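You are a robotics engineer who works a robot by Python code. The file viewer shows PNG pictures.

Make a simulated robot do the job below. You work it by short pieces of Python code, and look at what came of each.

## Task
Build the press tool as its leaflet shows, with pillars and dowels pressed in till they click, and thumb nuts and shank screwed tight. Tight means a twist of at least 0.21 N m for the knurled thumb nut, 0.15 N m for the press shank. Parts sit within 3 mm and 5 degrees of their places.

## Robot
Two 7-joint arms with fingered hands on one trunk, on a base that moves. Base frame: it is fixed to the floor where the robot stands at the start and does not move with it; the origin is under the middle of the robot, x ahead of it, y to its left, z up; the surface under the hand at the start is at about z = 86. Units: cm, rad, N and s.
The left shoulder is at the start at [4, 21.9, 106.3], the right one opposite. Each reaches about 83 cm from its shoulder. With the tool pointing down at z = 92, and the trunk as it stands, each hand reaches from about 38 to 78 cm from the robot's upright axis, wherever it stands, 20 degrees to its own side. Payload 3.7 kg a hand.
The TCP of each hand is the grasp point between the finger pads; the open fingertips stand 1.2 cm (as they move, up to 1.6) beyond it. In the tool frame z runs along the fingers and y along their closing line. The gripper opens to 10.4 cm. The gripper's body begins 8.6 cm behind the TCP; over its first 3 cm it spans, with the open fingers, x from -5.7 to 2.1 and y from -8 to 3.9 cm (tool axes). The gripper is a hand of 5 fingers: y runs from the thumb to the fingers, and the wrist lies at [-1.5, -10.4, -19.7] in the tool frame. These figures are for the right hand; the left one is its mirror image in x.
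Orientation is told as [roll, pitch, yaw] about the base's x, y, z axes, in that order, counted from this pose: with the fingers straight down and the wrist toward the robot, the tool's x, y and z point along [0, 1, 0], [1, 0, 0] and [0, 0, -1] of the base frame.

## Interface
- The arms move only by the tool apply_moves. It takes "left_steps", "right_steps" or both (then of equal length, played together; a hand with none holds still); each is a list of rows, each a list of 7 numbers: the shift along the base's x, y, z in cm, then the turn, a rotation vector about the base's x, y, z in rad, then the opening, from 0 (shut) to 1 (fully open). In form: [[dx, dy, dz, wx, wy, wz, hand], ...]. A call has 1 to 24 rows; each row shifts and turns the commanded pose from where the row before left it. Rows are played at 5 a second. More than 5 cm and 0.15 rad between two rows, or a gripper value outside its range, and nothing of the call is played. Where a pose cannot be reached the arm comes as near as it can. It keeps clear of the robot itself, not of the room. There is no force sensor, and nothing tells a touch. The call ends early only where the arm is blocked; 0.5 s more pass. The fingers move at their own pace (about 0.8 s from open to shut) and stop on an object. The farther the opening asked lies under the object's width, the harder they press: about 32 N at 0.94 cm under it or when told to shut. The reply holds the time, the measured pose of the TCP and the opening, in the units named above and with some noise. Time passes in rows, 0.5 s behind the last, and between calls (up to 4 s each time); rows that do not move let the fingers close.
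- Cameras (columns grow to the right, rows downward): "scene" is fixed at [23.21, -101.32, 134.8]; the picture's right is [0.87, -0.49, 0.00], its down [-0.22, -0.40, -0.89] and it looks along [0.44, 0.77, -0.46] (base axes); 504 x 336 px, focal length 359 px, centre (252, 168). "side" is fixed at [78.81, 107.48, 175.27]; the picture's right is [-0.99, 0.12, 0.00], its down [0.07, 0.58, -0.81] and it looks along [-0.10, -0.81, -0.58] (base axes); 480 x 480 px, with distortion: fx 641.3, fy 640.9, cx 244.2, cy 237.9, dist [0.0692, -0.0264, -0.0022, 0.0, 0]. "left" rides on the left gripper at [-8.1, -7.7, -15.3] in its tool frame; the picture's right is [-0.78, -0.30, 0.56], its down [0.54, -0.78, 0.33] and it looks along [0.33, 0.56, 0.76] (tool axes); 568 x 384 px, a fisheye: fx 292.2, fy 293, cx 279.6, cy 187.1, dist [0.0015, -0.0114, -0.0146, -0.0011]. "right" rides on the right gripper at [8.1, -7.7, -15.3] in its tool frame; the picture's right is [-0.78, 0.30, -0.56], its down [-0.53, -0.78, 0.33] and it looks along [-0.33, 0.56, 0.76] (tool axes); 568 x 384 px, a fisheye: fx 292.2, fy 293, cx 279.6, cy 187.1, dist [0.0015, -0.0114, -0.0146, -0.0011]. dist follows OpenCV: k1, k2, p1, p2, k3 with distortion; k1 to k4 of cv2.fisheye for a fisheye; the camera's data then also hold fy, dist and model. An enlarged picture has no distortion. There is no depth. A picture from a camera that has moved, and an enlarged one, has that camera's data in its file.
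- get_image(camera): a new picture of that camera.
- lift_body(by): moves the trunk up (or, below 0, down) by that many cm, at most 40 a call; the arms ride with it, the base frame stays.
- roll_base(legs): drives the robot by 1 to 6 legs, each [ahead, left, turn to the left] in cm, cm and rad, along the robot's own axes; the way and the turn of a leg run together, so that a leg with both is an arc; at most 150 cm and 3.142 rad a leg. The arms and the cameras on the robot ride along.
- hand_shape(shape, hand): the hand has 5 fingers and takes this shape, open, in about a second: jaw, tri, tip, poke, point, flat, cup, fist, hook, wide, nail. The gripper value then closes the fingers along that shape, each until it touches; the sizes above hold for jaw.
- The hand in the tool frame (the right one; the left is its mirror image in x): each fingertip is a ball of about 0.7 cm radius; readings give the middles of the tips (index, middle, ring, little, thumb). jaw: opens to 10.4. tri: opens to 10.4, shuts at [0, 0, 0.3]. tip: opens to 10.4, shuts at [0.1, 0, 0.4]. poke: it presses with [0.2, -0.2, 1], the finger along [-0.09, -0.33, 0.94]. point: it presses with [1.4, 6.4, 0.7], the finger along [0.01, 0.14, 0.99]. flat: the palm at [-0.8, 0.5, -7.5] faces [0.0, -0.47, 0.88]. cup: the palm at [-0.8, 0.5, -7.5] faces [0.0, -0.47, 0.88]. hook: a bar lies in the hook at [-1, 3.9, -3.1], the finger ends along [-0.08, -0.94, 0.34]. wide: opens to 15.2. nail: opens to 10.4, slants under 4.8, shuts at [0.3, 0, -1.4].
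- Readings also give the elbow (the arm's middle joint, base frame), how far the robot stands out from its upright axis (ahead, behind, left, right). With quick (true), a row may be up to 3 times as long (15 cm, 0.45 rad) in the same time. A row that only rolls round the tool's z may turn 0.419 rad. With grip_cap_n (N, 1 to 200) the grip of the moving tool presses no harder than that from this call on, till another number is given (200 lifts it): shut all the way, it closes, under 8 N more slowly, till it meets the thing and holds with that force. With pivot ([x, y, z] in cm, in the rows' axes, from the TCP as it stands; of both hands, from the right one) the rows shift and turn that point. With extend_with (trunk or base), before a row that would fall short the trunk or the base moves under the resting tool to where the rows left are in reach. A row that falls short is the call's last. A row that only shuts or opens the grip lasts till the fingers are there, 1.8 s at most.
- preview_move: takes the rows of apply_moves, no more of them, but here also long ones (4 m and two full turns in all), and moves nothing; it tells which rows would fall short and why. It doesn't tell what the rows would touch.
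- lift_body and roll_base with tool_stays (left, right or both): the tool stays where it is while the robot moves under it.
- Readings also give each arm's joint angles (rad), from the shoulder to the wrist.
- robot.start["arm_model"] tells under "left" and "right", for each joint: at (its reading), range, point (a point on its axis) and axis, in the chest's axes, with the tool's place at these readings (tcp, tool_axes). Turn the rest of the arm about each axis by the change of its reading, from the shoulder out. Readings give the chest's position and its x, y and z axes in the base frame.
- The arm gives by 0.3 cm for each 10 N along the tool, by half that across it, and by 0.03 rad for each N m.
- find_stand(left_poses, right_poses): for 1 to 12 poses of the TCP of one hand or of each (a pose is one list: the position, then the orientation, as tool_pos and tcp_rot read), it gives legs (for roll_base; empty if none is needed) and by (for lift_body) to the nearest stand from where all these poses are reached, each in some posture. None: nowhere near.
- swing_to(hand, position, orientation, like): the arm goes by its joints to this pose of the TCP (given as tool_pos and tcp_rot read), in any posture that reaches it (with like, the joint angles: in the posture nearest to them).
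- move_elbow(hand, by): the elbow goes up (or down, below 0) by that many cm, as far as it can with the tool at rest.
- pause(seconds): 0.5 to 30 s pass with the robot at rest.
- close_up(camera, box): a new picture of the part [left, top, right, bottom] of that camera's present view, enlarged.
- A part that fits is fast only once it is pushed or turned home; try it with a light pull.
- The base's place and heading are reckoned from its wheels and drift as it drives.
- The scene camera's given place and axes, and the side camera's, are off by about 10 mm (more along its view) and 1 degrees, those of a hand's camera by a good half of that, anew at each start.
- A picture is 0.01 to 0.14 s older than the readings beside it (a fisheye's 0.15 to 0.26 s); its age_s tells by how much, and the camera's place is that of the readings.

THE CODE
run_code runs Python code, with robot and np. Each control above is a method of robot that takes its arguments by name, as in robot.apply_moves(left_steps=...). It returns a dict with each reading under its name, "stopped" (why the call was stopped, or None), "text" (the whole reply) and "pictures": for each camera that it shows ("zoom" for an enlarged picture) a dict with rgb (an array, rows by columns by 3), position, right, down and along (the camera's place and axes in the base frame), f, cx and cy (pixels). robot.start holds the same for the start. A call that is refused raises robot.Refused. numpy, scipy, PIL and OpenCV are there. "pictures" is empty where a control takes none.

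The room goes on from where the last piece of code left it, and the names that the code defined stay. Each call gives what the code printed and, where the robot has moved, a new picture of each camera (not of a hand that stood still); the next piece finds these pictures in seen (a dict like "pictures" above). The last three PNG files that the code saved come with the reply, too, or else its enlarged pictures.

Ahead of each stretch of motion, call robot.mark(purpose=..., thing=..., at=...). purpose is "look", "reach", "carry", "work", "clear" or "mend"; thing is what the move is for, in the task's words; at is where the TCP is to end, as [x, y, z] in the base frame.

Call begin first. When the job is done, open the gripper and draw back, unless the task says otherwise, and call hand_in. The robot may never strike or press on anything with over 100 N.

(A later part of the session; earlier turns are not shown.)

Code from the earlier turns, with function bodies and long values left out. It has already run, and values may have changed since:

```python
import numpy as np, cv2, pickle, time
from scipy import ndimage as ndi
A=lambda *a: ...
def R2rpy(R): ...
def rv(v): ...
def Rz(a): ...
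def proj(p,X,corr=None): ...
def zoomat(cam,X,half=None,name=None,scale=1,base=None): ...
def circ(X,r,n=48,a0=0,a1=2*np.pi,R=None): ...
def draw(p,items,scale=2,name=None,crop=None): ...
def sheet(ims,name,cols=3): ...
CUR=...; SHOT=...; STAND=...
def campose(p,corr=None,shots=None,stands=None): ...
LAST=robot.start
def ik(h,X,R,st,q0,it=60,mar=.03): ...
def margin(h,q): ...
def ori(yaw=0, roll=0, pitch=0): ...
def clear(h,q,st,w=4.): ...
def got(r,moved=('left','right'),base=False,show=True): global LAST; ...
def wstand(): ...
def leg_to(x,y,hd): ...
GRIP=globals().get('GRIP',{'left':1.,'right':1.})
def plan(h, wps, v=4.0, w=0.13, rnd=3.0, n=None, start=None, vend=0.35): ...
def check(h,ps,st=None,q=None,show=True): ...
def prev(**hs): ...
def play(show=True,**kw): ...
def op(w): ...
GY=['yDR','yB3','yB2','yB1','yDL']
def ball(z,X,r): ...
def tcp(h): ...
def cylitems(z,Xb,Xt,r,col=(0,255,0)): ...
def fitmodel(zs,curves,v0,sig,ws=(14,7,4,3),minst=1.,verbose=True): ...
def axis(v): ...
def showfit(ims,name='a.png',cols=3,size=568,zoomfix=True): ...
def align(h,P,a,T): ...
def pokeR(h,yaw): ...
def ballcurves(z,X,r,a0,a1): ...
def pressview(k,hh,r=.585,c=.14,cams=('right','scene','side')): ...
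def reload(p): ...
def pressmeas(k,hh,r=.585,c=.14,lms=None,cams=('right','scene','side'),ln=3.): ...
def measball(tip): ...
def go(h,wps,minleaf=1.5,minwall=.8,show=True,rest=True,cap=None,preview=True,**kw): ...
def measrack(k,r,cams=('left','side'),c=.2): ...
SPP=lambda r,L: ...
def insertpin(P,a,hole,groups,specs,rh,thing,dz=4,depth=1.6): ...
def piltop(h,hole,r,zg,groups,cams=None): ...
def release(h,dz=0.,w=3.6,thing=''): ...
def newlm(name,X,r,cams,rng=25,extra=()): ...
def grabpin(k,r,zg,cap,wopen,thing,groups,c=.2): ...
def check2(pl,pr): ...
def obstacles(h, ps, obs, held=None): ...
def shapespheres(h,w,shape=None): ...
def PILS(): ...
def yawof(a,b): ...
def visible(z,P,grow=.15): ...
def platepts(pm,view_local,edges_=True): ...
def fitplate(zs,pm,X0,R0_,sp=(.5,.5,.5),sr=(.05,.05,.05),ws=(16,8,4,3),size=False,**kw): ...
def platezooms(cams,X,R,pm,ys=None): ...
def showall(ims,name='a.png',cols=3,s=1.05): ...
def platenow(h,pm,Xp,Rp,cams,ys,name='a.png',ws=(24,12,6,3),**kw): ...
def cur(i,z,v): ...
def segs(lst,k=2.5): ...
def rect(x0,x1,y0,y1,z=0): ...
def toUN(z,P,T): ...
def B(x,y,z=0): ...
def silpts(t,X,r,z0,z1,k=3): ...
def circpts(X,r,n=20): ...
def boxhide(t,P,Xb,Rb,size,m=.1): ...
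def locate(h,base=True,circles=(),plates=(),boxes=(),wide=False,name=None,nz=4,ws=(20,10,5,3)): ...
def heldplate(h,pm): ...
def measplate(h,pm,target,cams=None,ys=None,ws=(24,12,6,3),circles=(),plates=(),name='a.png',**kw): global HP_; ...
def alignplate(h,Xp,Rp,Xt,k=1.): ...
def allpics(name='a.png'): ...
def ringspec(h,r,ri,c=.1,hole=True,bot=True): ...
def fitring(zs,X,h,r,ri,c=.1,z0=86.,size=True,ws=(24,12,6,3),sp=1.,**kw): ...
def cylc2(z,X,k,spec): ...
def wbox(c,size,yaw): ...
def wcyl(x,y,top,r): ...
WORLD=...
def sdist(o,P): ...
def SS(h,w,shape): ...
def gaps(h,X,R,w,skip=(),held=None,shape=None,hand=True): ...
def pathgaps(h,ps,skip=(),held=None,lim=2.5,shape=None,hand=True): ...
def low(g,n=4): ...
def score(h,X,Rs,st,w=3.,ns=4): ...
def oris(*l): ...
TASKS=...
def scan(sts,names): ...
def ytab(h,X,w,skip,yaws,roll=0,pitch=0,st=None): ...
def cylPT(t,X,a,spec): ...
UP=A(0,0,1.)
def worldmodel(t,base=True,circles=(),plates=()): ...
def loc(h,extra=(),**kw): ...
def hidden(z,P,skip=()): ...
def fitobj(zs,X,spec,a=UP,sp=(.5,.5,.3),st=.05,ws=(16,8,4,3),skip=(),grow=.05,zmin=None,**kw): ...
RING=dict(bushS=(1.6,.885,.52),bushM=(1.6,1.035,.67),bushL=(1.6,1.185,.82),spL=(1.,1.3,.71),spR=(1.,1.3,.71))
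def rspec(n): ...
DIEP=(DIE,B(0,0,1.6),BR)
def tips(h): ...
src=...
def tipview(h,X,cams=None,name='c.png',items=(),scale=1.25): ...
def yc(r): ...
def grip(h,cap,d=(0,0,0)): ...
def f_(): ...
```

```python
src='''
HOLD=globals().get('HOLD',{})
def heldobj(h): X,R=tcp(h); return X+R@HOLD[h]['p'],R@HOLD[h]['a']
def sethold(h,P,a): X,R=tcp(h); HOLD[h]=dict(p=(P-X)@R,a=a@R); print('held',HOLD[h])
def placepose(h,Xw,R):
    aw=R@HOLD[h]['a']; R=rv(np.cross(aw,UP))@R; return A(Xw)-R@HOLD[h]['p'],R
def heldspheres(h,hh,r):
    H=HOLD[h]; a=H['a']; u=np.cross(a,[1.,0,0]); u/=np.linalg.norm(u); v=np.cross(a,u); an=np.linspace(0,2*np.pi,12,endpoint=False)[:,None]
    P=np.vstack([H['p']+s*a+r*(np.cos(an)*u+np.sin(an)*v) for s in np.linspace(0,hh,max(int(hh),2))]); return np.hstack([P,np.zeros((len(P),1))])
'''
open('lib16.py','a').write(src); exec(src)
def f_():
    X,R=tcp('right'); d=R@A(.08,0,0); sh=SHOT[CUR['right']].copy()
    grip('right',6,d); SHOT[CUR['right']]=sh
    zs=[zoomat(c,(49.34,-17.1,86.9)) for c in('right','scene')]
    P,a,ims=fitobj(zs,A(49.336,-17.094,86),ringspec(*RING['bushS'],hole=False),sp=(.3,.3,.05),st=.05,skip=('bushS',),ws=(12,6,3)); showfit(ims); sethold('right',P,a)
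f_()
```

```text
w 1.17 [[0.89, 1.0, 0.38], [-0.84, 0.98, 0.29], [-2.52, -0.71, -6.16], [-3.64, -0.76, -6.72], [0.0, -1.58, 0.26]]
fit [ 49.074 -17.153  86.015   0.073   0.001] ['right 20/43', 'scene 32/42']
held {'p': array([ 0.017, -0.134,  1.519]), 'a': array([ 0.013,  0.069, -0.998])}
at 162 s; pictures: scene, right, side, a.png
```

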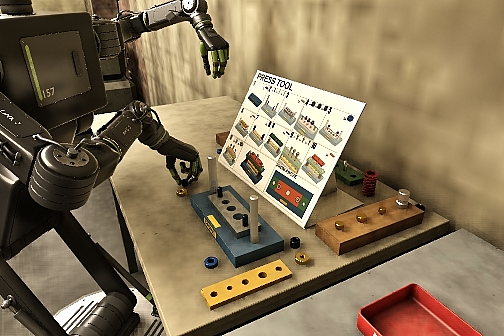

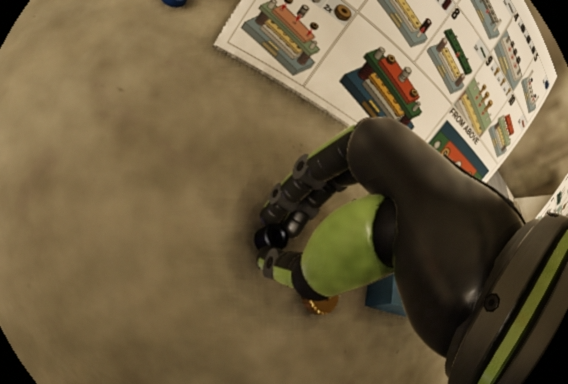

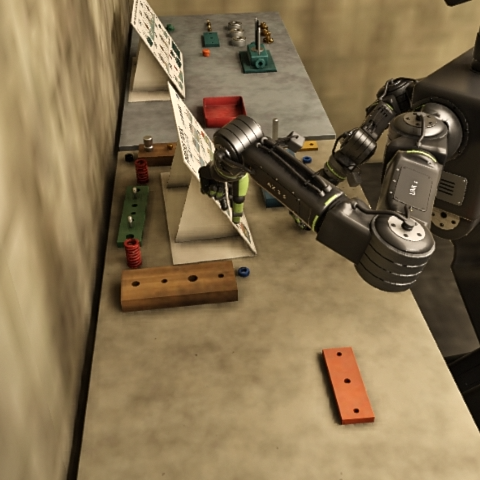

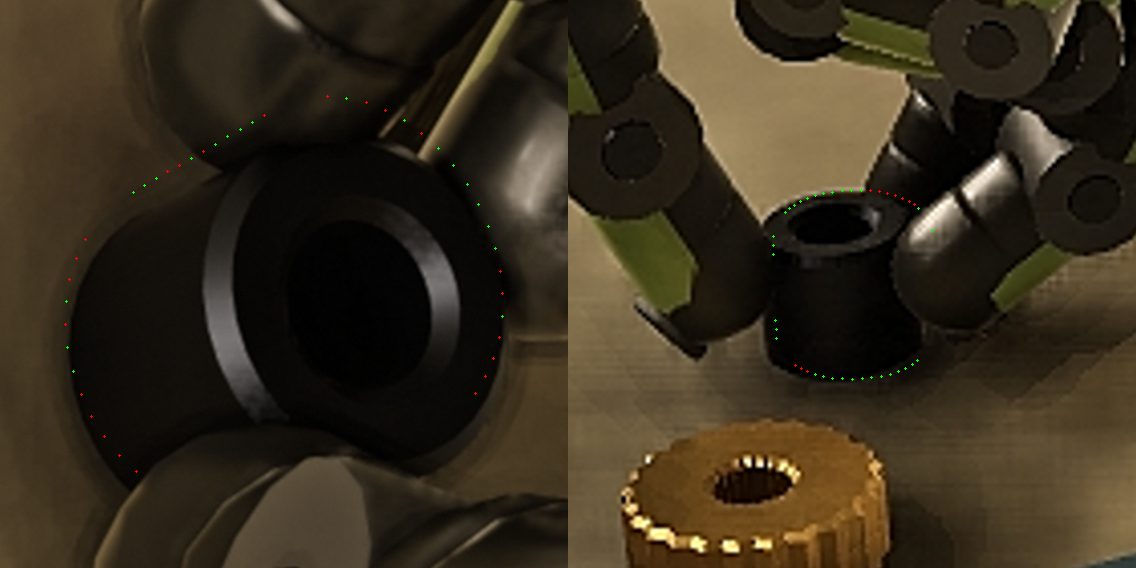

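```python
src='''
def brighten(z,g=.6):
    z=dict(z); z.pop('gc',None); z.pop('g',None); z['rgb']=(255*(z['rgb']/255.)**g).astype(np.uint8); return z
def gradim(z,s=1.2):
    if 'gr' not in z:
        g=ndi.gaussian_filter(z['rgb'].astype(np.float32),(s,s,0)); z['gr']=np.gradient(g,axis=(0,1))
    return z['gr']
def escore(z,U,N,k=2.5):
    gy,gx=gradim(z); H,W=gx.shape[:2]; ix=np.clip(U[...,0].astype(int),0,W-1); iy=np.clip(U[...,1].astype(int),0,H-1)
    a=gx[iy,ix]; b=gy[iy,ix]; s=np.linalg.norm(a*N[...,0,None]+b*N[...,1,None],axis=-1); t=np.linalg.norm(a*N[...,1,None]-b*N[...,0,None],axis=-1); s=np.maximum(s-t,0); return s/(s+k)
def fitobj(zs,X,spec,a=UP,sp=(.5,.5,.3),st=.05,ws=(4,3),skip=(),grow=.05,zmin=None,rng=(.6,.6,.2),step=.03,gam=.6,**kw):
    specs=spec if isinstance(spec[0],list) else [spec]*len(zs); zs=[None if z is None else brighten(z,gam) for z in zs]; X=A(X); a=A(a)
    def prep(X):
        Z=[]
        for z,s in zip(zs,specs):
            if z is None: continue
            t=campose(z)[1]; P,T=cylPT(t,X,a,s); m=visible(z,P,grow)&~hidden(z,P,skip)
            if zmin is not None: m&=P[:,2]>zmin
            if m.sum()>5: Z.append((z,s,t,m,P[m],T[m]))
        return Z
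    if rng is not None:
        for rg,sp_ in((rng,step),(np.minimum(rng,.09),step/2)):
            G=np.stack(np.meshgrid(*[np.arange(-int(r/sp_),int(r/sp_)+1)*sp_ for r in rg],indexing='ij'),-1).reshape(-1,3); S=0; n=0
            for z,s,t,m,P,T in prep(X):
                U,N=toUN(z,P,T); J=np.stack([(proj(z,P+.1*e)-proj(z,P-.1*e))/.2 for e in np.eye(3)])
                S=S+np.concatenate([escore(z,U[None]+np.einsum('gk,kpc->gpc',G[i:i+4000],J),N[None]).sum(1) for i in range(0,len(G),4000)]); n+=len(P)
            k=S.argmax(); X=X+G[k]
        fitobj.score=S[k]/n
    Z=prep(X)
    def cur(i,z,v):
        P,T=cylPT(Z[i][2],v[:3],axis(v),Z[i][1]); return toUN(z,P[Z[i][3]],T[Z[i][3]])
    v,ims=fitmodel([z[0] for z in Z],cur,[*X,a[0]/a[2],a[1]/a[2]],[*sp,st,st],ws=ws,**kw); return v[:3],axis(v),ims
def rspec(n,bot=True,c=.1):
    h,r,ri=RING[n]; s=[('all',h,r-c),('near',h-c,r,60),('all',h,ri),('far',h-c,ri-c,60),('sil',c+.05,h-c-.05,r)]
    return s+([('bot',0,r,c,60)] if bot else [])
'''
open('lib16.py','a').write(src); exec(src)
def f_():
    zs=[zoomat(c,(49.2,-17.1,86.9)) for c in('right','scene')]
    P,a,ims=fitobj(zs,A(49.336,-17.094,86),rspec('bushS'),sp=(.3,.3,.1),st=.05,skip=('bushS',),rng=(.6,.6,.1)); showfit(ims); sethold('right',P,a); print(fitobj.score)
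f_()
```

```text
fit [ 48.963 -17.206  86.06    0.01    0.024] ['right 105/128', 'scene 131/159']
held {'p': array([-0.051, -0.236,  1.474]), 'a': array([ 0.027,  0.004, -1.   ])}
0.650030261893054
at 162 s; pictures: a.png
```

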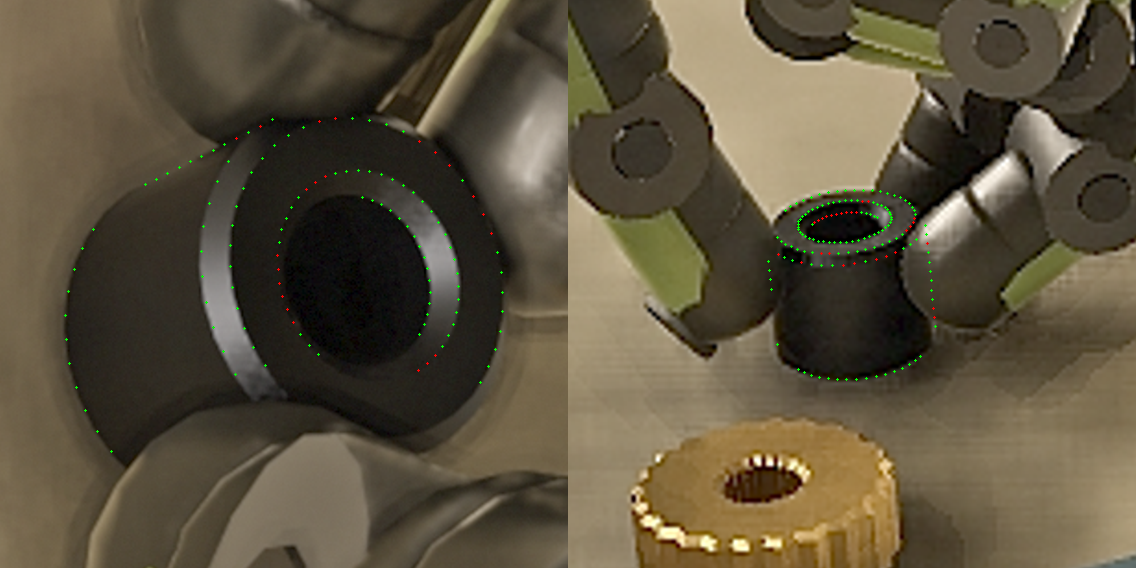

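```python
src='''
def gom(h,wps,skip=(),held=None,mingap=.25,cap=None,other=True,show=False,preview=True,rest=True,minleaf=1.2,minwall=.4,**kw):
    ps=plan(h,wps,**kw); check(h,ps); w=check.worst; g=pathgaps(h,ps,skip,held); o='left' if h=='right' else 'right'
    if other and len(ps)>5:
        d=check2(*([[(*tcp(o),GRIP[o])],ps] if h=='right' else [ps,[(*tcp(o),GRIP[o])]])); assert d>1.5
    assert w['leaf'][0]>minleaf and w['wall'][0]>minwall,('too near',w)
    assert all(v[0]>mingap for k,v in g.items() if v[1]>.9 and k!='bench'),'gap'
    if preview and len(ps)>4: assert prev(**{h:ps}),'out of reach'
    r=play(**{h:ps},show=show,rest=rest,**({'grip_cap_n':cap} if cap else {})); print('at',tcp(h)[0],'want',ps[-1][0],'q',LAST[h+'_joint angles'],'w',LAST[h+'_grip_width']); return r
def measheld(h,spec,T,cams=None,rng=(.4,.4,.3),plates=(),extra=(),st=.03,skip=(),dz=.8,items=(),zmin=None,half=None,doloc=True,**kw):
    if doloc: loc(h,plates=plates,extra=extra,**kw)
    P,a=heldobj(h); zs=[zoomat(c,P+dz*a,half if c==h else None) for c in cams or (h,'scene')]
    P,a,ims=fitobj(zs,P,spec,a=a,sp=(.2,.2,.15),st=st,rng=rng,skip=skip,zmin=zmin)
    for z,it in ims: it+=list(items)
    showfit(ims,size=600); sethold(h,P,a); print('off',P-T,'tilt',a[:2],'score %.2f'%fitobj.score); return P,a
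'''
open('lib16.py','a').write(src); exec(src)
def f_():
    WORLD.pop('bushS'); X,R=tcp('right'); T=B(0,3.6,1.6); Xp,Rp=placepose('right',T+A(0,0,.7),ori(-10))
    robot.mark(purpose='carry',thing='small die bush',at=list(map(float,Xp-A(0,0,1.1))))
    gom('right',[(X+A(0,0,12),None,None),(A(50,-28,104.5),None,None),(Xp+A(0,0,9.5),Rp,None),(Xp,None,None,3)],held=heldspheres('right',1.6,.885),rnd=4,skip=('bench',))
    measheld('right',rspec('bushS'),T,plates=[DIEP],items=[('loop',circ(T,.917),(255,255,0))])
f_()
```

```text
right 14 rows {'leaf': (10.89, 0), 'wall': (42.26, 11), 'chest': (7.3, 0), 'armz': (101.39, 0), '-err': (-0.02, 14), 'jm': (0.39, 4)} q [ 1.149  0.495 -1.362  1.766  0.858 -1.084  0.651] elb [ 13.662 -46.629 110.915]
gaps right {'die': (0.7, 14), 'DL': (1.21, 14), 'base': (2.3, 14)}
arm-arm (13.7, 4)
preview: ['every row is in reach']
at [ 52.054 -36.664  92.733] want [ 52.155 -37.055  92.552] q [1.138, 0.487, -1.347, 1.778, 0.841, -1.105, 0.66] w 1.16
located right d [ 0.015 -0.159 -0.243] [0.004 0.007 0.006] good 171/252 tcp [ 52.066 -36.823  92.49 ]
fit [ 51.883 -36.817  91.053  -0.007   0.014] ['right 99/128', 'scene 139/154']
held {'p': array([-0.066, -0.175,  1.436]), 'a': array([ 0.042, -0.013, -0.999])}
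off [-0.043  0.209  0.678] tilt [-0.007  0.014] score 0.62
at 166 s; pictures: scene, right, side, b.png, a.png
```

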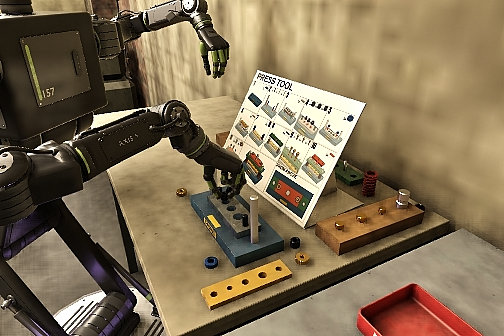

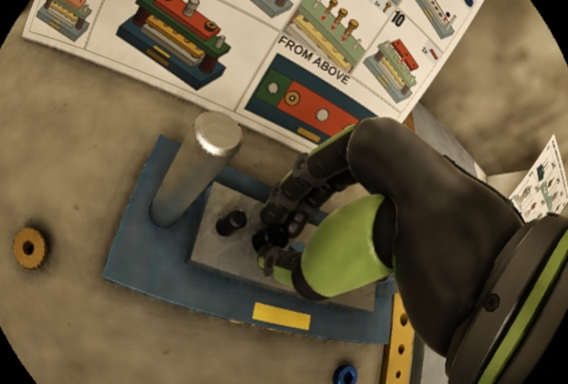

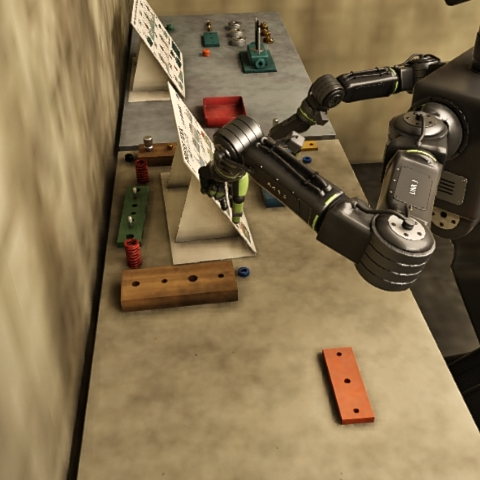

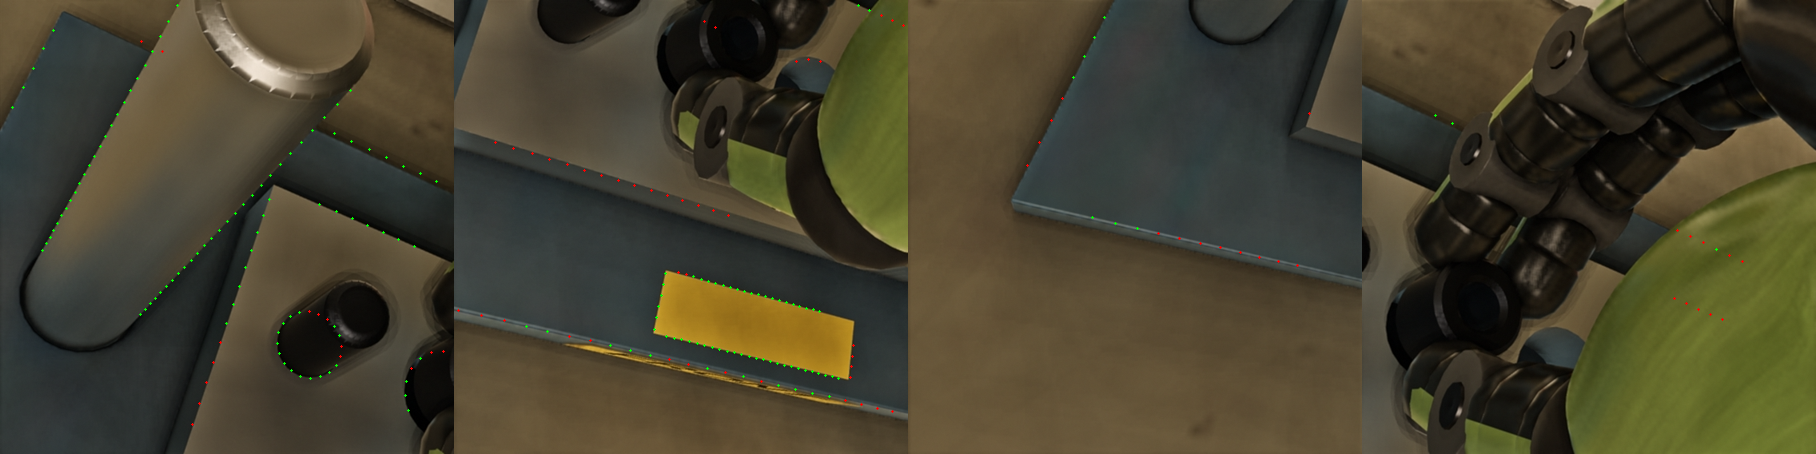

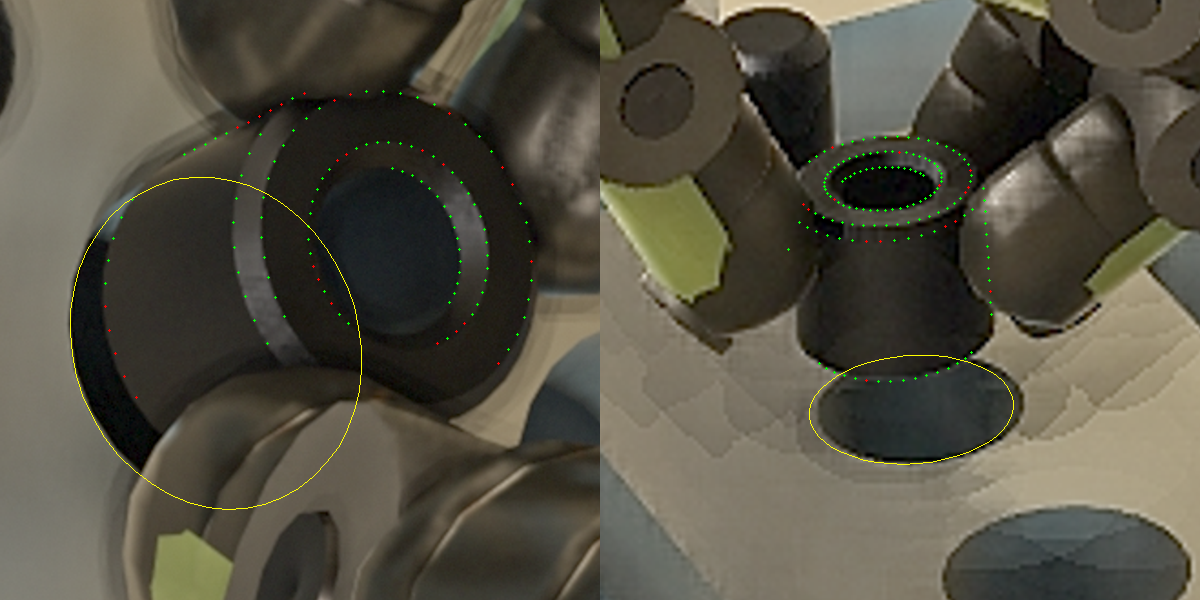

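```python
src='''
def sdist(o,P):
    if o[0]=='box':
        q=(P-o[1])@o[2]; d=np.stack([np.abs(q[:,0])-o[3][0],np.abs(q[:,1])-o[3][1],np.abs(q[:,2]+o[3][2]/2)-o[3][2]/2],1)
    else:
        dz=P[:,2]-o[1][2]
        if len(o)>3: dz=np.maximum(dz,-dz-o[3])
        d=np.stack([np.hypot(P[:,0]-o[1][0],P[:,1]-o[1][1])-o[2],dz],1)
    return np.linalg.norm(np.maximum(d,0),axis=1)+np.minimum(d.max(1),0)
def meastarget(h,T,spec,hh,r,cams=None,skip=(),rng=(.2,.2,0),name='c.png',half=None):
    P,a=heldobj(h); WORLD['held']=('cyl',P+hh*UP,r+.04,hh)
    try:
        zs=[zoomat(c,T,half if c==h else None) for c in cams or (h,'scene')]
        Q,a,ims=fitobj(zs,T,spec,sp=(.1,.1,.02),st=.002,rng=rng,skip=skip,grow=.12)
    finally: WORLD.pop('held')
    showfit(ims,size=450,name=name); print('target d',Q-T,'off',P-Q); return Q
def nudge(h,P,a,T,k=1.,ka=1.,n=2):
    X,R=tcp(h); dR=rv(ka*np.cross(a,UP)); Tt=A(P[0]+k*(T[0]-P[0]),P[1]+k*(T[1]-P[1]),T[2]); sh=SHOT.get(CUR[h],np.zeros(6)).copy()
    play(**{h:plan(h,[(Tt-dR@(P-X),dR@R,None,.5)],rnd=0,n=n)},show=False); return sh
'''
open('lib16.py','a').write(src); exec(src)
TH=meastarget('right',B(0,3.6,1.6),[('all',0,.917)],1.6,.885,skip=('die',))
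```

```text
fit [ 51.984 -37.024  90.351  -0.      0.   ] ['right 14/15', 'scene 38/38']
target d [ 0.057  0.002 -0.025] off [-0.101  0.207  0.702]
at 166 s; pictures: c.png
```

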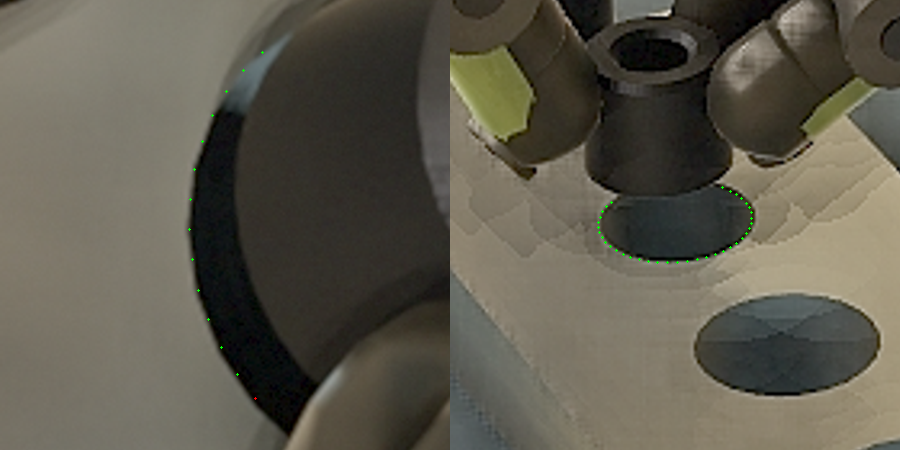

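```python
def f_():
    P,a=heldobj('right'); nudge('right',P,a,TH+A(0,0,.18),ka=.5)
    measheld('right',rspec('bushS'),TH,plates=[DIEP],items=[('loop',circ(TH,.917),(255,255,0))],rng=(.2,.2,.2),name=None)
f_()
```

```text
located right d [-0.116 -0.116 -0.123] [0.003 0.01  0.005] good 181/246 tcp [ 52.188 -37.014  91.937]
fit [ 52.008 -36.953  90.487   0.002  -0.022] ['right 108/129', 'scene 131/150']
held {'p': array([-0.023, -0.184,  1.451]), 'a': array([ 0.015,  0.003, -1.   ])}
off [0.024 0.071 0.136] tilt [ 0.002 -0.022] score 0.59
at 167 s; pictures: scene, right, side, a.png
```

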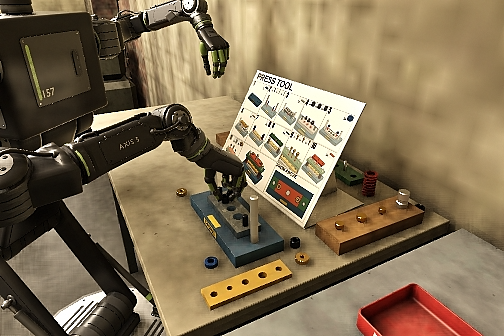

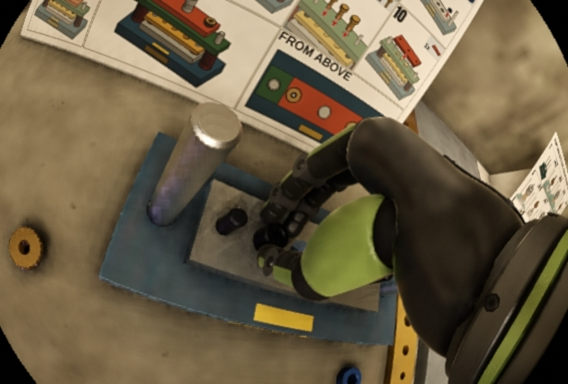

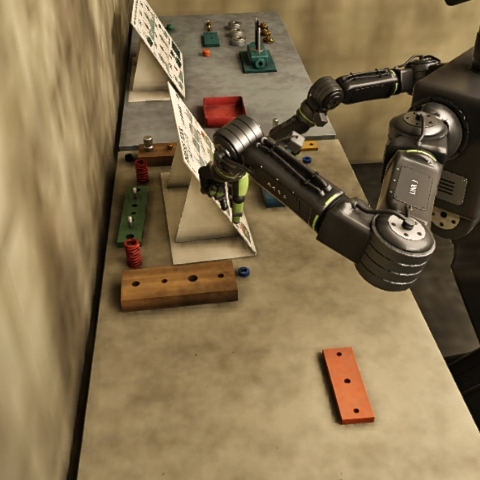

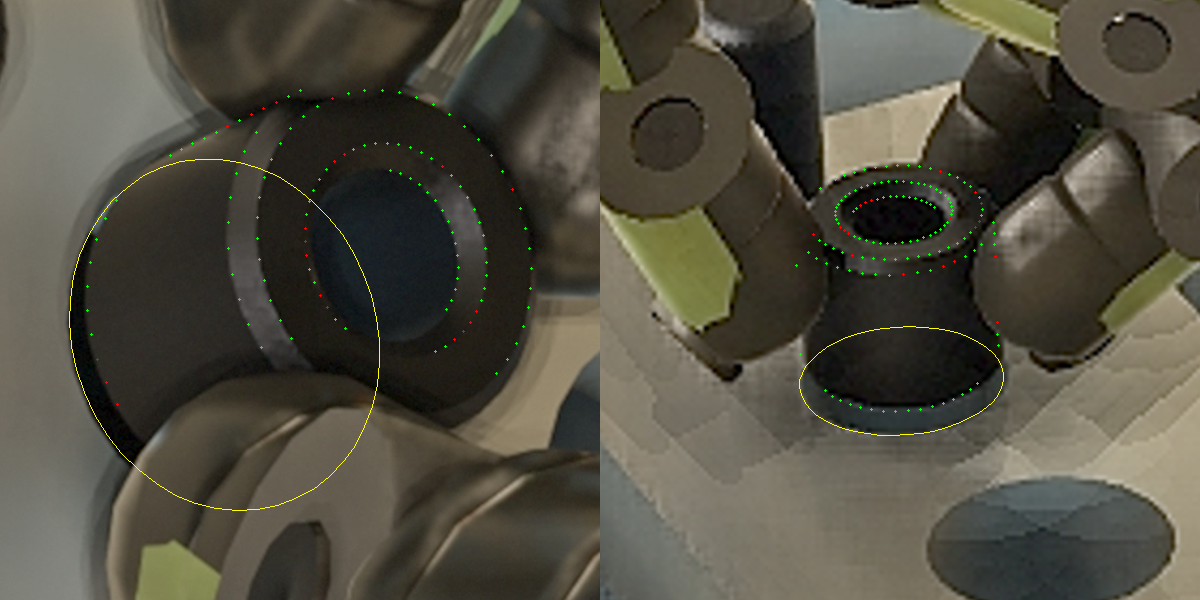

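```python
def f_():
    play(right=[[-.015,-.05,-.15,0,0,0,0],[0,0,-.17,0,0,0,0],[0,0,-.15,0,0,0,0]],show=False)
    measheld('right',rspec('bushS',bot=False),TH,plates=[DIEP],items=[('loop',circ(TH,.917),(255,255,0))],rng=(.2,.2,.3),name=None)
f_()
```

```text
located right d [ 0.007  0.014 -0.13 ] [0.003 0.005 0.005] good 165/244 tcp [ 52.198 -37.105  91.476]
fit [ 52.022 -37.048  90.025  -0.     -0.02 ] ['right 99/119', 'scene 124/137']
held {'p': array([-0.026, -0.182,  1.451]), 'a': array([ 0.017,  0.002, -1.   ])}
off [ 0.038 -0.024 -0.326] tilt [-0.   -0.02] score 0.60
at 168 s; pictures: scene, right, side, a.png
```

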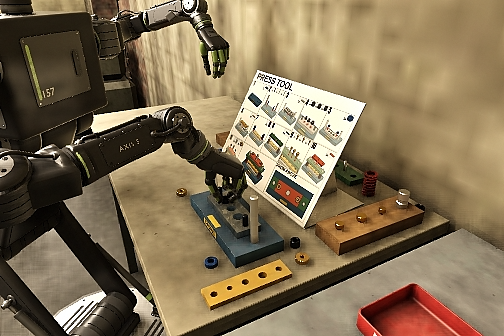

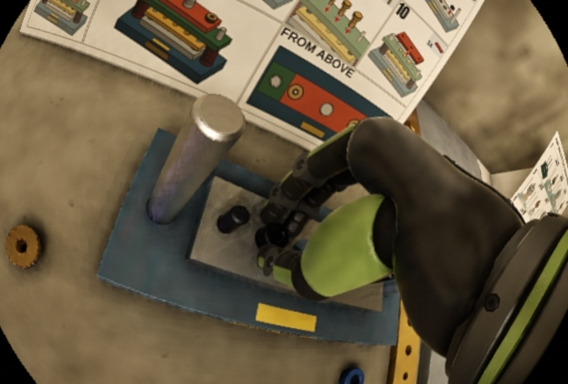

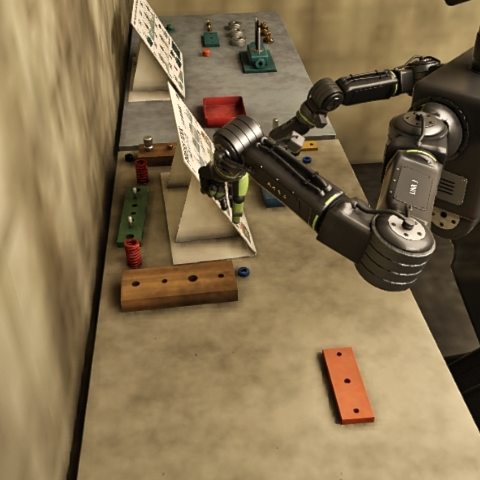

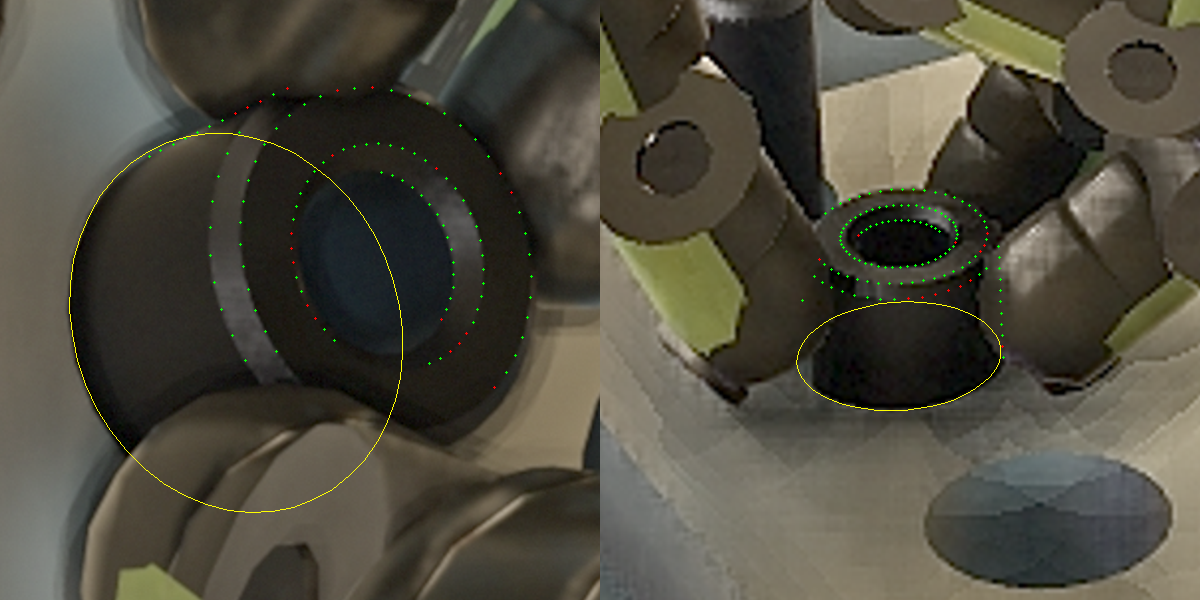

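```python
def f_():
    X,R=tcp('right'); robot.mark(purpose='clear',thing='small die bush',at=list(map(float,X+A(0,0,1))))
    play(right=[[0,0,-.05,0,0,0,0],[0,0,0,0,0,0,op(2.6)],[0,0,.3,0,0,0,op(2.6)]],show=False)
    tipview('right',TH,('right','scene'),items=[('loop',circ(TH,.917),(255,255,0))],name='a.png',scale=1.6)
f_()
```

```text
at 171 s; pictures: scene, right, side, a.png
```

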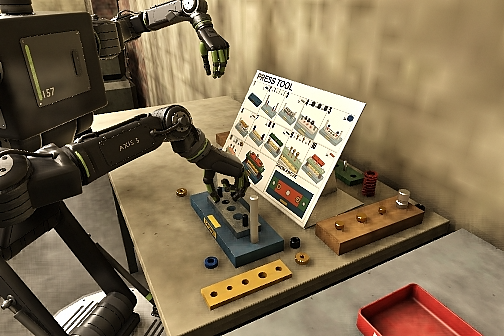

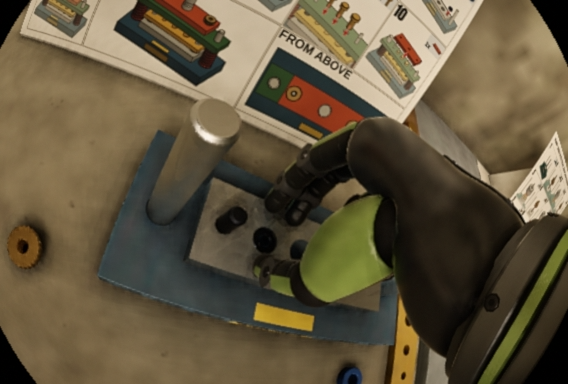

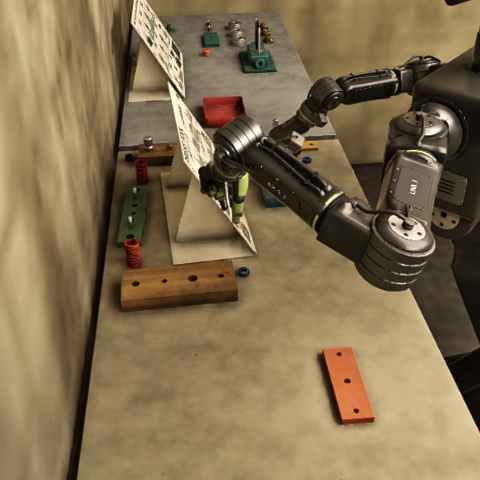

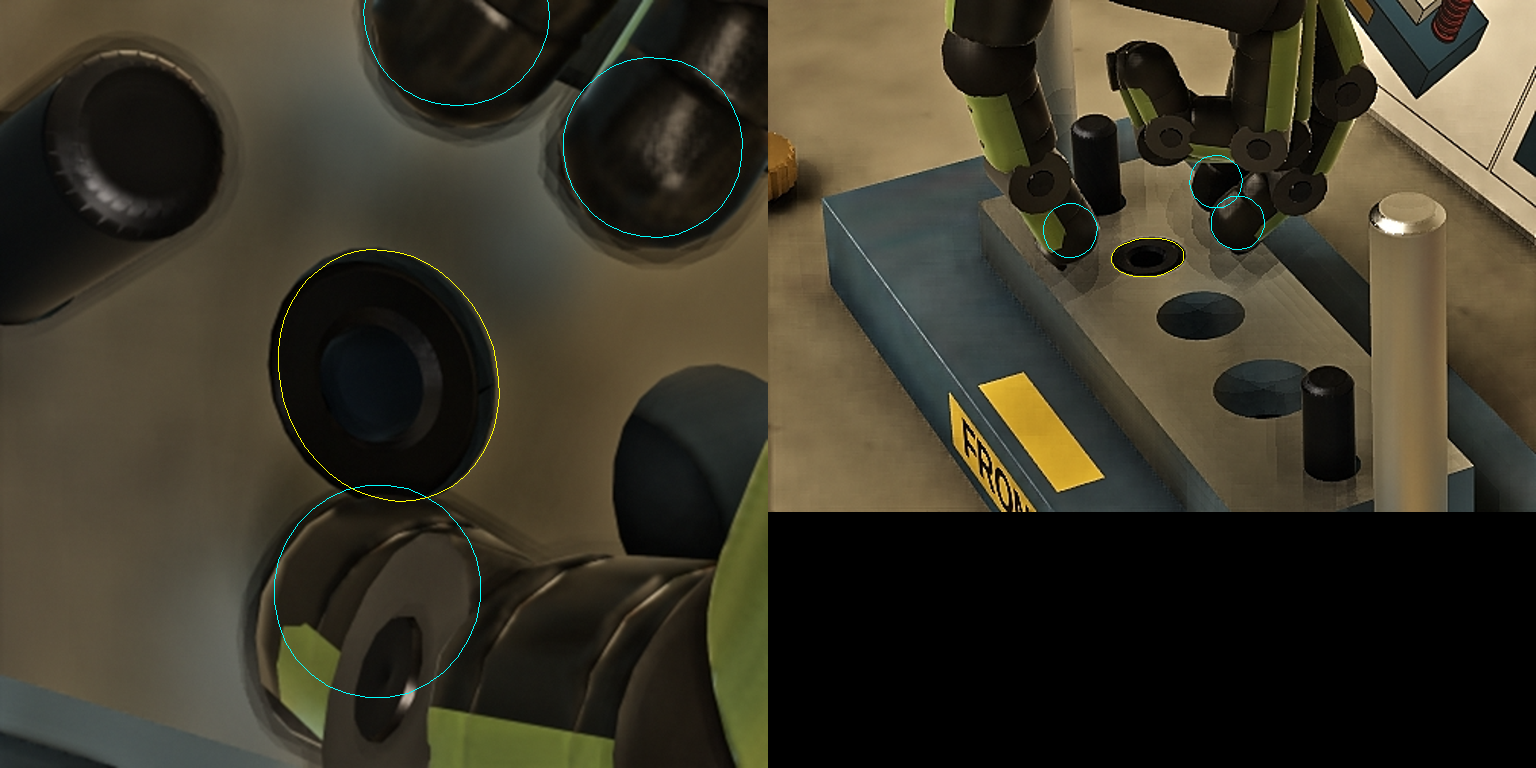

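```python
TASKS.update(bushM=('right',(59.99,-53.66,87.6),oris(45)),insM=('right',B(0,.5,3),oris(20,40)),insL=('right',B(0,-3.1,3),oris((20,-12,0),(35,-12,0))),spRp=('right',B(0,6.6,5.5),oris(0,-10)),
  yel=('right',(45,-58.46,87),oris(88.4)),yelP=('right',B(0,0,6),oris(-1)),spLp=('left',B(0,-6.6,5.5),oris(0,-15)),grP=('left',B(0,3,13),oris((-20,25,6))),redP=('left',B(0,0,13),oris(-1)))
scan([(x,y,122,hd) for x,y in[(16,-14),(20,-10),(20,-16),(24,-8),(24,-14),(28,-12)] for hd in(-45,-35,-25,-15)],['bushM','insM','insL','spR','spRp','yel','yelP','spL','spLp','sprL','pilL','pM','pS','red','redP'])
```

```text
(16, -14, 122, -45) bushM 3.1 insM 6.9 insL 7.2 spR 6.9 spRp 5.7 yel 2.7 yelP 6.5 spL 1.5 spLp 1.9 sprL 3.5 pilL 1.5 pM -9.0 pS -9.0 red 1.3 redP 0.7
(16, -14, 122, -35) bushM 3.1 insM 6.2 insL 5.6 spR 5.4 spRp 4.9 yel 3.0 yelP 5.1 spL 1.5 spLp 2.7 sprL 3.5 pilL 2.9 pM -9.0 pS -9.0 red 1.6 redP 0.9
(16, -14, 122, -25) bushM 3.1 insM 4.7 insL 4.1 spR 4.1 spRp 3.5 yel 2.6 yelP 3.6 spL 1.5 spLp 2.0 sprL 2.5 pilL 3.2 pM 4.4 pS -9.0 red 2.8 redP 0.9
(16, -14, 122, -15) bushM 3.1 insM 3.3 insL 2.8 spR 3.0 spRp 2.1 yel 3.5 yelP 2.2 spL 1.6 spLp -9.0 sprL 2.1 pilL 3.4 pM 3.0 pS -9.0 red 4.8 redP 1.3
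(20, -10, 122, -45) bushM 3.1 insM 6.9 insL 6.3 spR 6.8 spRp 4.9 yel 3.5 yelP 5.6 spL 1.6 spLp 1.9 sprL 3.5 pilL 1.7 pM -9.0 pS -9.0 red 0.4 redP 0.9
(20, -10, 122, -35) bushM 3.1 insM 5.3 insL 4.7 spR 5.4 spRp 3.5 yel 2.6 yelP 4.1 spL 1.6 spLp 2.3 sprL 3.5 pilL 3.1 pM 1.5 pS -9.0 red 0.7 redP 0.9
(20, -10, 122, -25) bushM 3.1 insM 3.8 insL 3.3 spR 4.2 spRp 2.1 yel 3.3 yelP 2.6 spL 1.6 spLp 0.3 sprL 3.5 pilL 3.0 pM 4.4 pS -9.0 red 1.7 redP 1.1
(20, -10, 122, -15) bushM 3.1 insM 2.5 insL 2.7 spR 3.2 spRp 0.8 yel 3.3 yelP 1.3 spL 1.6 spLp -9.0 sprL 2.5 pilL 2.9 pM 3.0 pS -9.0 red 2.9 redP -9.0
(20, -16, 122, -45) bushM 3.1 insM 5.9 insL 5.4 spR 5.2 spRp 4.6 yel 2.9 yelP 4.9 spL 1.6 spLp 0.9 sprL 3.5 pilL -9.0 pM -9.0 pS -9.0 red 1.0 redP 1.1
(20, -16, 122, -35) bushM 3.1 insM 4.5 insL 3.9 spR 3.9 spRp 3.3 yel 3.4 yelP 3.5 spL 1.5 spLp 1.7 sprL 3.5 pilL 1.4 pM 4.4 pS -9.0 red 1.7 redP 1.0
(20, -16, 122, -25) bushM 3.1 insM 3.1 insL 2.5 spR 2.7 spRp 2.1 yel 3.0 yelP 2.1 spL 1.6 spLp 2.1 sprL 3.5 pilL 2.8 pM 3.0 pS -9.0 red 2.5 redP 0.8
(20, -16, 122, -15) bushM 3.1 insM 2.8 insL 1.7 spR 3.4 spRp 0.8 yel 4.3 yelP 0.7 spL 1.6 spLp 0.3 sprL 2.5 pilL 3.1 pM 3.0 pS 2.8 red 4.1 redP 1.3
(24, -8, 122, -45) bushM 3.1 insM 5.8 insL 5.3 spR 6.4 spRp 3.6 yel 3.4 yelP 4.5 spL 1.6 spLp 1.7 sprL 3.5 pilL 1.6 pM -9.0 pS -9.0 red -1.2 redP 1.1
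(24, -8, 122, -35) bushM 3.1 insM 4.3 insL 3.8 spR 5.0 spRp 2.3 yel 4.3 yelP 3.0 spL 1.6 spLp 1.0 sprL 3.5 pilL 3.0 pM 4.4 pS -9.0 red 0.4 redP 0.8
(24, -8, 122, -25) bushM 3.1 insM 2.9 insL 3.2 spR 4.0 spRp 0.9 yel 3.3 yelP 1.6 spL 1.6 spLp -9.0 sprL 3.5 pilL 2.6 pM 3.0 pS -9.0 red 0.6 redP -9.0
(24, -8, 122, -15) bushM 3.1 insM 3.0 insL 2.0 spR 3.2 spRp -9.0 yel 3.5 yelP 0.4 spL 1.6 spLp -9.0 sprL 3.5 pilL 3.5 pM 3.0 pS 2.8 red 1.8 redP -9.0
(24, -14, 122, -45) bushM 3.1 insM 4.7 insL 4.2 spR 4.7 spRp 3.2 yel 2.6 yelP 3.6 spL 1.6 spLp 1.0 sprL 3.5 pilL -9.0 pM 4.1 pS -9.0 red 0.6 redP 1.1
(24, -14, 122, -35) bushM 3.1 insM 3.3 insL 2.8 spR 3.4 spRp 1.9 yel 3.3 yelP 2.2 spL 1.6 spLp 1.4 sprL 3.5 pilL 1.1 pM 4.4 pS -9.0 red 0.8 redP 1.0
(24, -14, 122, -25) bushM 3.1 insM 3.1 insL 2.1 spR 4.1 spRp 0.6 yel 2.9 yelP 0.8 spL 1.6 spLp 0.9 sprL 3.5 pilL 2.4 pM 3.0 pS 2.8 red 1.1 redP 1.1
(24, -14, 122, -15) bushM 3.1 insM 1.8 insL 0.8 spR 3.2 spRp -9.0 yel 4.7 yelP -9.0 spL 1.6 spLp -9.0 sprL 3.5 pilL 2.9 pM 3.0 pS 2.8 red 2.9 redP -9.0
(28, -12, 122, -45) bushM 3.1 insM 3.7 insL 3.2 spR 4.3 spRp 1.9 yel 4.4 yelP 2.5 spL 1.2 spLp 1.0 sprL 3.5 pilL 0.7 pM 4.4 pS -9.0 red -1.6 redP 1.2
(28, -12, 122, -35) bushM 3.1 insM 3.5 insL 2.5 spR 3.1 spRp 0.6 yel 3.2 yelP 1.1 spL 1.2 spLp 1.2 sprL 3.5 pilL 1.1 pM 3.0 pS -9.0 red 0.3 redP 1.0
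(28, -12, 122, -25) bushM 3.1 insM 2.2 insL 1.3 spR 3.9 spRp -9.0 yel 3.0 yelP -9.0 spL 1.6 spLp -9.0 sprL 3.5 pilL 2.3 pM 3.0 pS 2.8 red 0.4 redP 0.4
(28, -12, 122, -15) bushM 3.1 insM 1.0 insL -9.0 spR 3.1 spRp -9.0 yel 5.3 yelP -9.0 spL 1.6 spLp -9.0 sprL 3.5 pilL 2.9 pM 3.0 pS 2.8 red 1.8 redP -9.0
at 171 s; pictures: none, as the robot has not moved
```

```python
src='''
def ridepose(X,R,s0,s1):
    dR=Rz(s1[3]-s0[3]); return dR@(A(X)-A(s0[0],s0[1],0))+A(s1[0],s1[1],0),dR@R
def legstands(leg,n=12,s0=None):
    s=wstand() if s0 is None else s0; out=[]
    for t in np.linspace(0,1,n+1):
        th=leg[2]*t; d=A(leg[:2])*t
        if abs(th)>1e-5: d=np.array([[np.sin(th),-(1-np.cos(th))],[1-np.cos(th),np.sin(th)]])/th@d
        out.append(A(*(s[:2]+Rz(s[3])[:2,:2]@d),s[2],s[3]+th))
    return out
def ridecheck(leg,stay=None,held=None):
    S=legstands(leg); ok=True
    for h in('left','right'):
        X,R=tcp(h); q=A(LAST[h+'_joint angles']); W={}
        for s in S:
            Xs,Rs=(X,R) if h==stay else ridepose(X,R,S[0],s); e=0
            if h==stay: q,e=ik(h,Xs,Rs,s,q,mar=0)
            g=gaps(h,Xs,Rs,GRIP[h]*10.3,held=(held or {}).get(h)); c=clear(h,q,s,GRIP[h]*10.3); g.update(aleaf=c['leaf'],awall=c['wall'],chest=c['chest'],armz=c['armz']-99.3,jm=margin(h,q).min()*10,err=5-e*10)
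            for k,v in g.items(): W[k]=min(W.get(k,99),v)
        print(h,'ends',Xs,low(W,5)); ok&=min(v for k,v in W.items() if k not in('jm','chest'))>1
    return ok
def roll(x,y,hd,stay=None,held=None):
    leg=leg_to(x,y,np.radians(hd)); print('leg',np.round(leg,3)); assert ridecheck(leg,stay,held)
    r=robot.roll_base(legs=[leg],**({'tool_stays':stay} if stay else {})); got(r,base=True); got(robot.pause(seconds=.5),show=False); print('stand',wstand(),np.degrees(wstand()[3])); return r
'''
open('lib17.py','w').write(src); exec(src)
def f_():
    SB=A(17,-15,122.2,np.radians(-33)); s0=wstand(); X,R=tcp('right')
    Xe,Re=ridepose(A(58,-54.5,102.5),ori(42),SB,s0); print(Xe,np.degrees(R2rpy(Re)))
    robot.mark(purpose='reach',thing='middle die bush',at=[60,-53.7,87.6])
    gom('right',[(X+A(0,0,7),None,op(3.2)),(Xe,Re,None)],rnd=5,rest=False)
    roll(17,-15,-33)
f_()
```

```text
[ 48.637 -49.222 102.5  ] [ 0.     0.    27.467]
right 9 rows {'leaf': (10.43, 0), 'wall': (41.41, 2), 'chest': (10.86, 0), 'armz': (104.4, 0), '-err': (-0.01, 4), 'jm': (0.72, 3)} q [ 1.334  0.579 -1.168  1.315  1.696 -1.257 -0.663] elb [ 11.992 -48.844 116.739]
gaps right {'die': (0.39, 0), 'DL': (1.89, 0), 'base': (1.99, 0), 'PR': (2.49, 9)}
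arm-arm (32.2, 0)
preview: ['every row is in reach']
at [ 48.582 -49.341 102.676] want [ 48.637 -49.222 102.5  ] q [1.325, 0.574, -1.134, 1.318, 1.676, -1.279, -0.653] w 3.13
leg [  7.744 -12.168   0.254]
left ends [ 64.075   6.36  109.661] {'jm': 3.99, 'err': 5.0, 'aleaf': 12.04, 'leaf': 12.58, 'armz': 16.99}
right ends [ 57.877 -54.602 102.676] {'PR': 2.38, 'err': 5.0, 'jm': 7.28, 'DR': 8.84, 'die': 11.22}
t 174.7 stopped None chest [17.02, -15.39, 122.33]
  left [64.14, 6.01, 109.84] [0.0, -0.002, -1.142] w 3.23 q [1.62, 2.039, -1.337, 2.115, 1.995, -1.241, -0.49] elb [37.49, 32.21, 122.06]
  right [57.89, -55.11, 102.78] [0.002, 0.001, 0.729] w 3.13 q [1.325, 0.572, -1.134, 1.316, 1.674, -1.279, -0.651] elb [22.33, -63.85, 116.22]
stand [ 16.862 -15.324 122.27   -0.584] -33.47190273841915
at 175 s; pictures: scene, right, left, side
```

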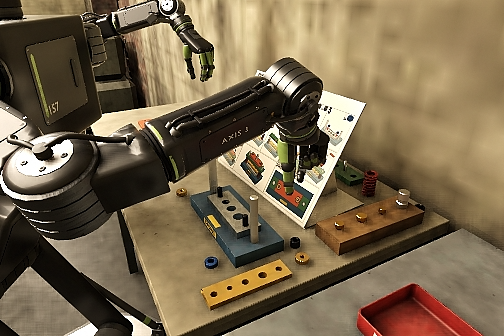

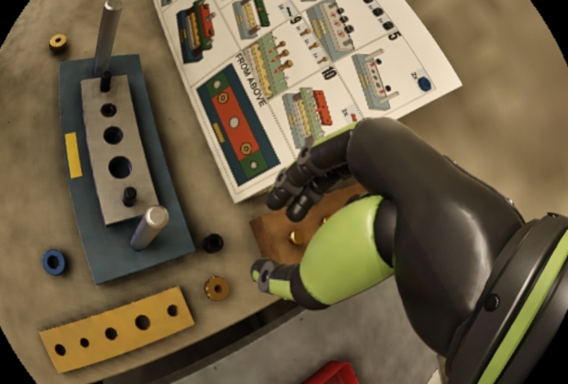

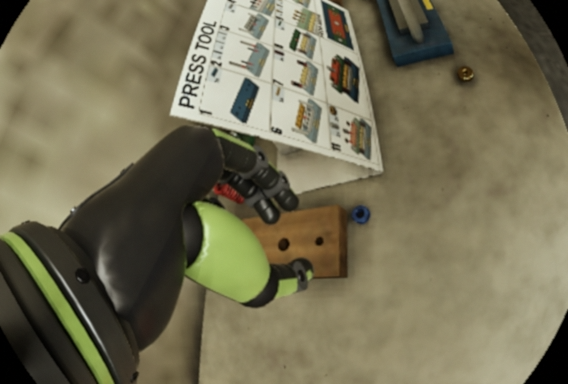

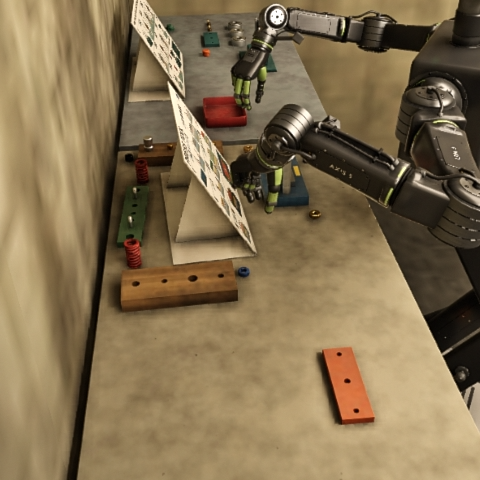

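```python
YEL=dict(size=(2.2,8.2,1.0),holes=[(6.6,.632),(3.6,.503),(.5,.651),(-3.1,.798),(-6.6,.632)])
def f_():
    print(STAND)
    loc('right',plates=[DIEP],circles=GY,wide=True,nz=6); print(STAND, SHOT[CUR['right']], tcp('right'))
    tipview('right',tips('right').mean(0),('scene','side'))
f_()
```

```text
{0: array([0., 0., 0.]), 1: array([-0.168, -0.246, -0.007]), 2: array([-0.168, -0.246, -0.007])}
wide [ 0.803 -0.01   0.1   -0.2  ]
located right d [-0.086 -0.09   0.037] [ 0.001 -0.001 -0.005] good 453/611 tcp [ 57.468 -55.035 102.658]
 stand [-0.353 -0.078 -0.003]
{0: array([0., 0., 0.]), 1: array([-0.168, -0.246, -0.007]), 2: array([-0.353, -0.078, -0.003])} [ 0.001 -0.001  0.     0.     0.     0.037] (array([ 57.468, -55.035, 102.658]), array([[-0.663,  0.749, -0.001],
       [ 0.749,  0.663,  0.002],
       [ 0.002,  0.001, -1.   ]]))
at 175 s; pictures: b.png, c.png
```

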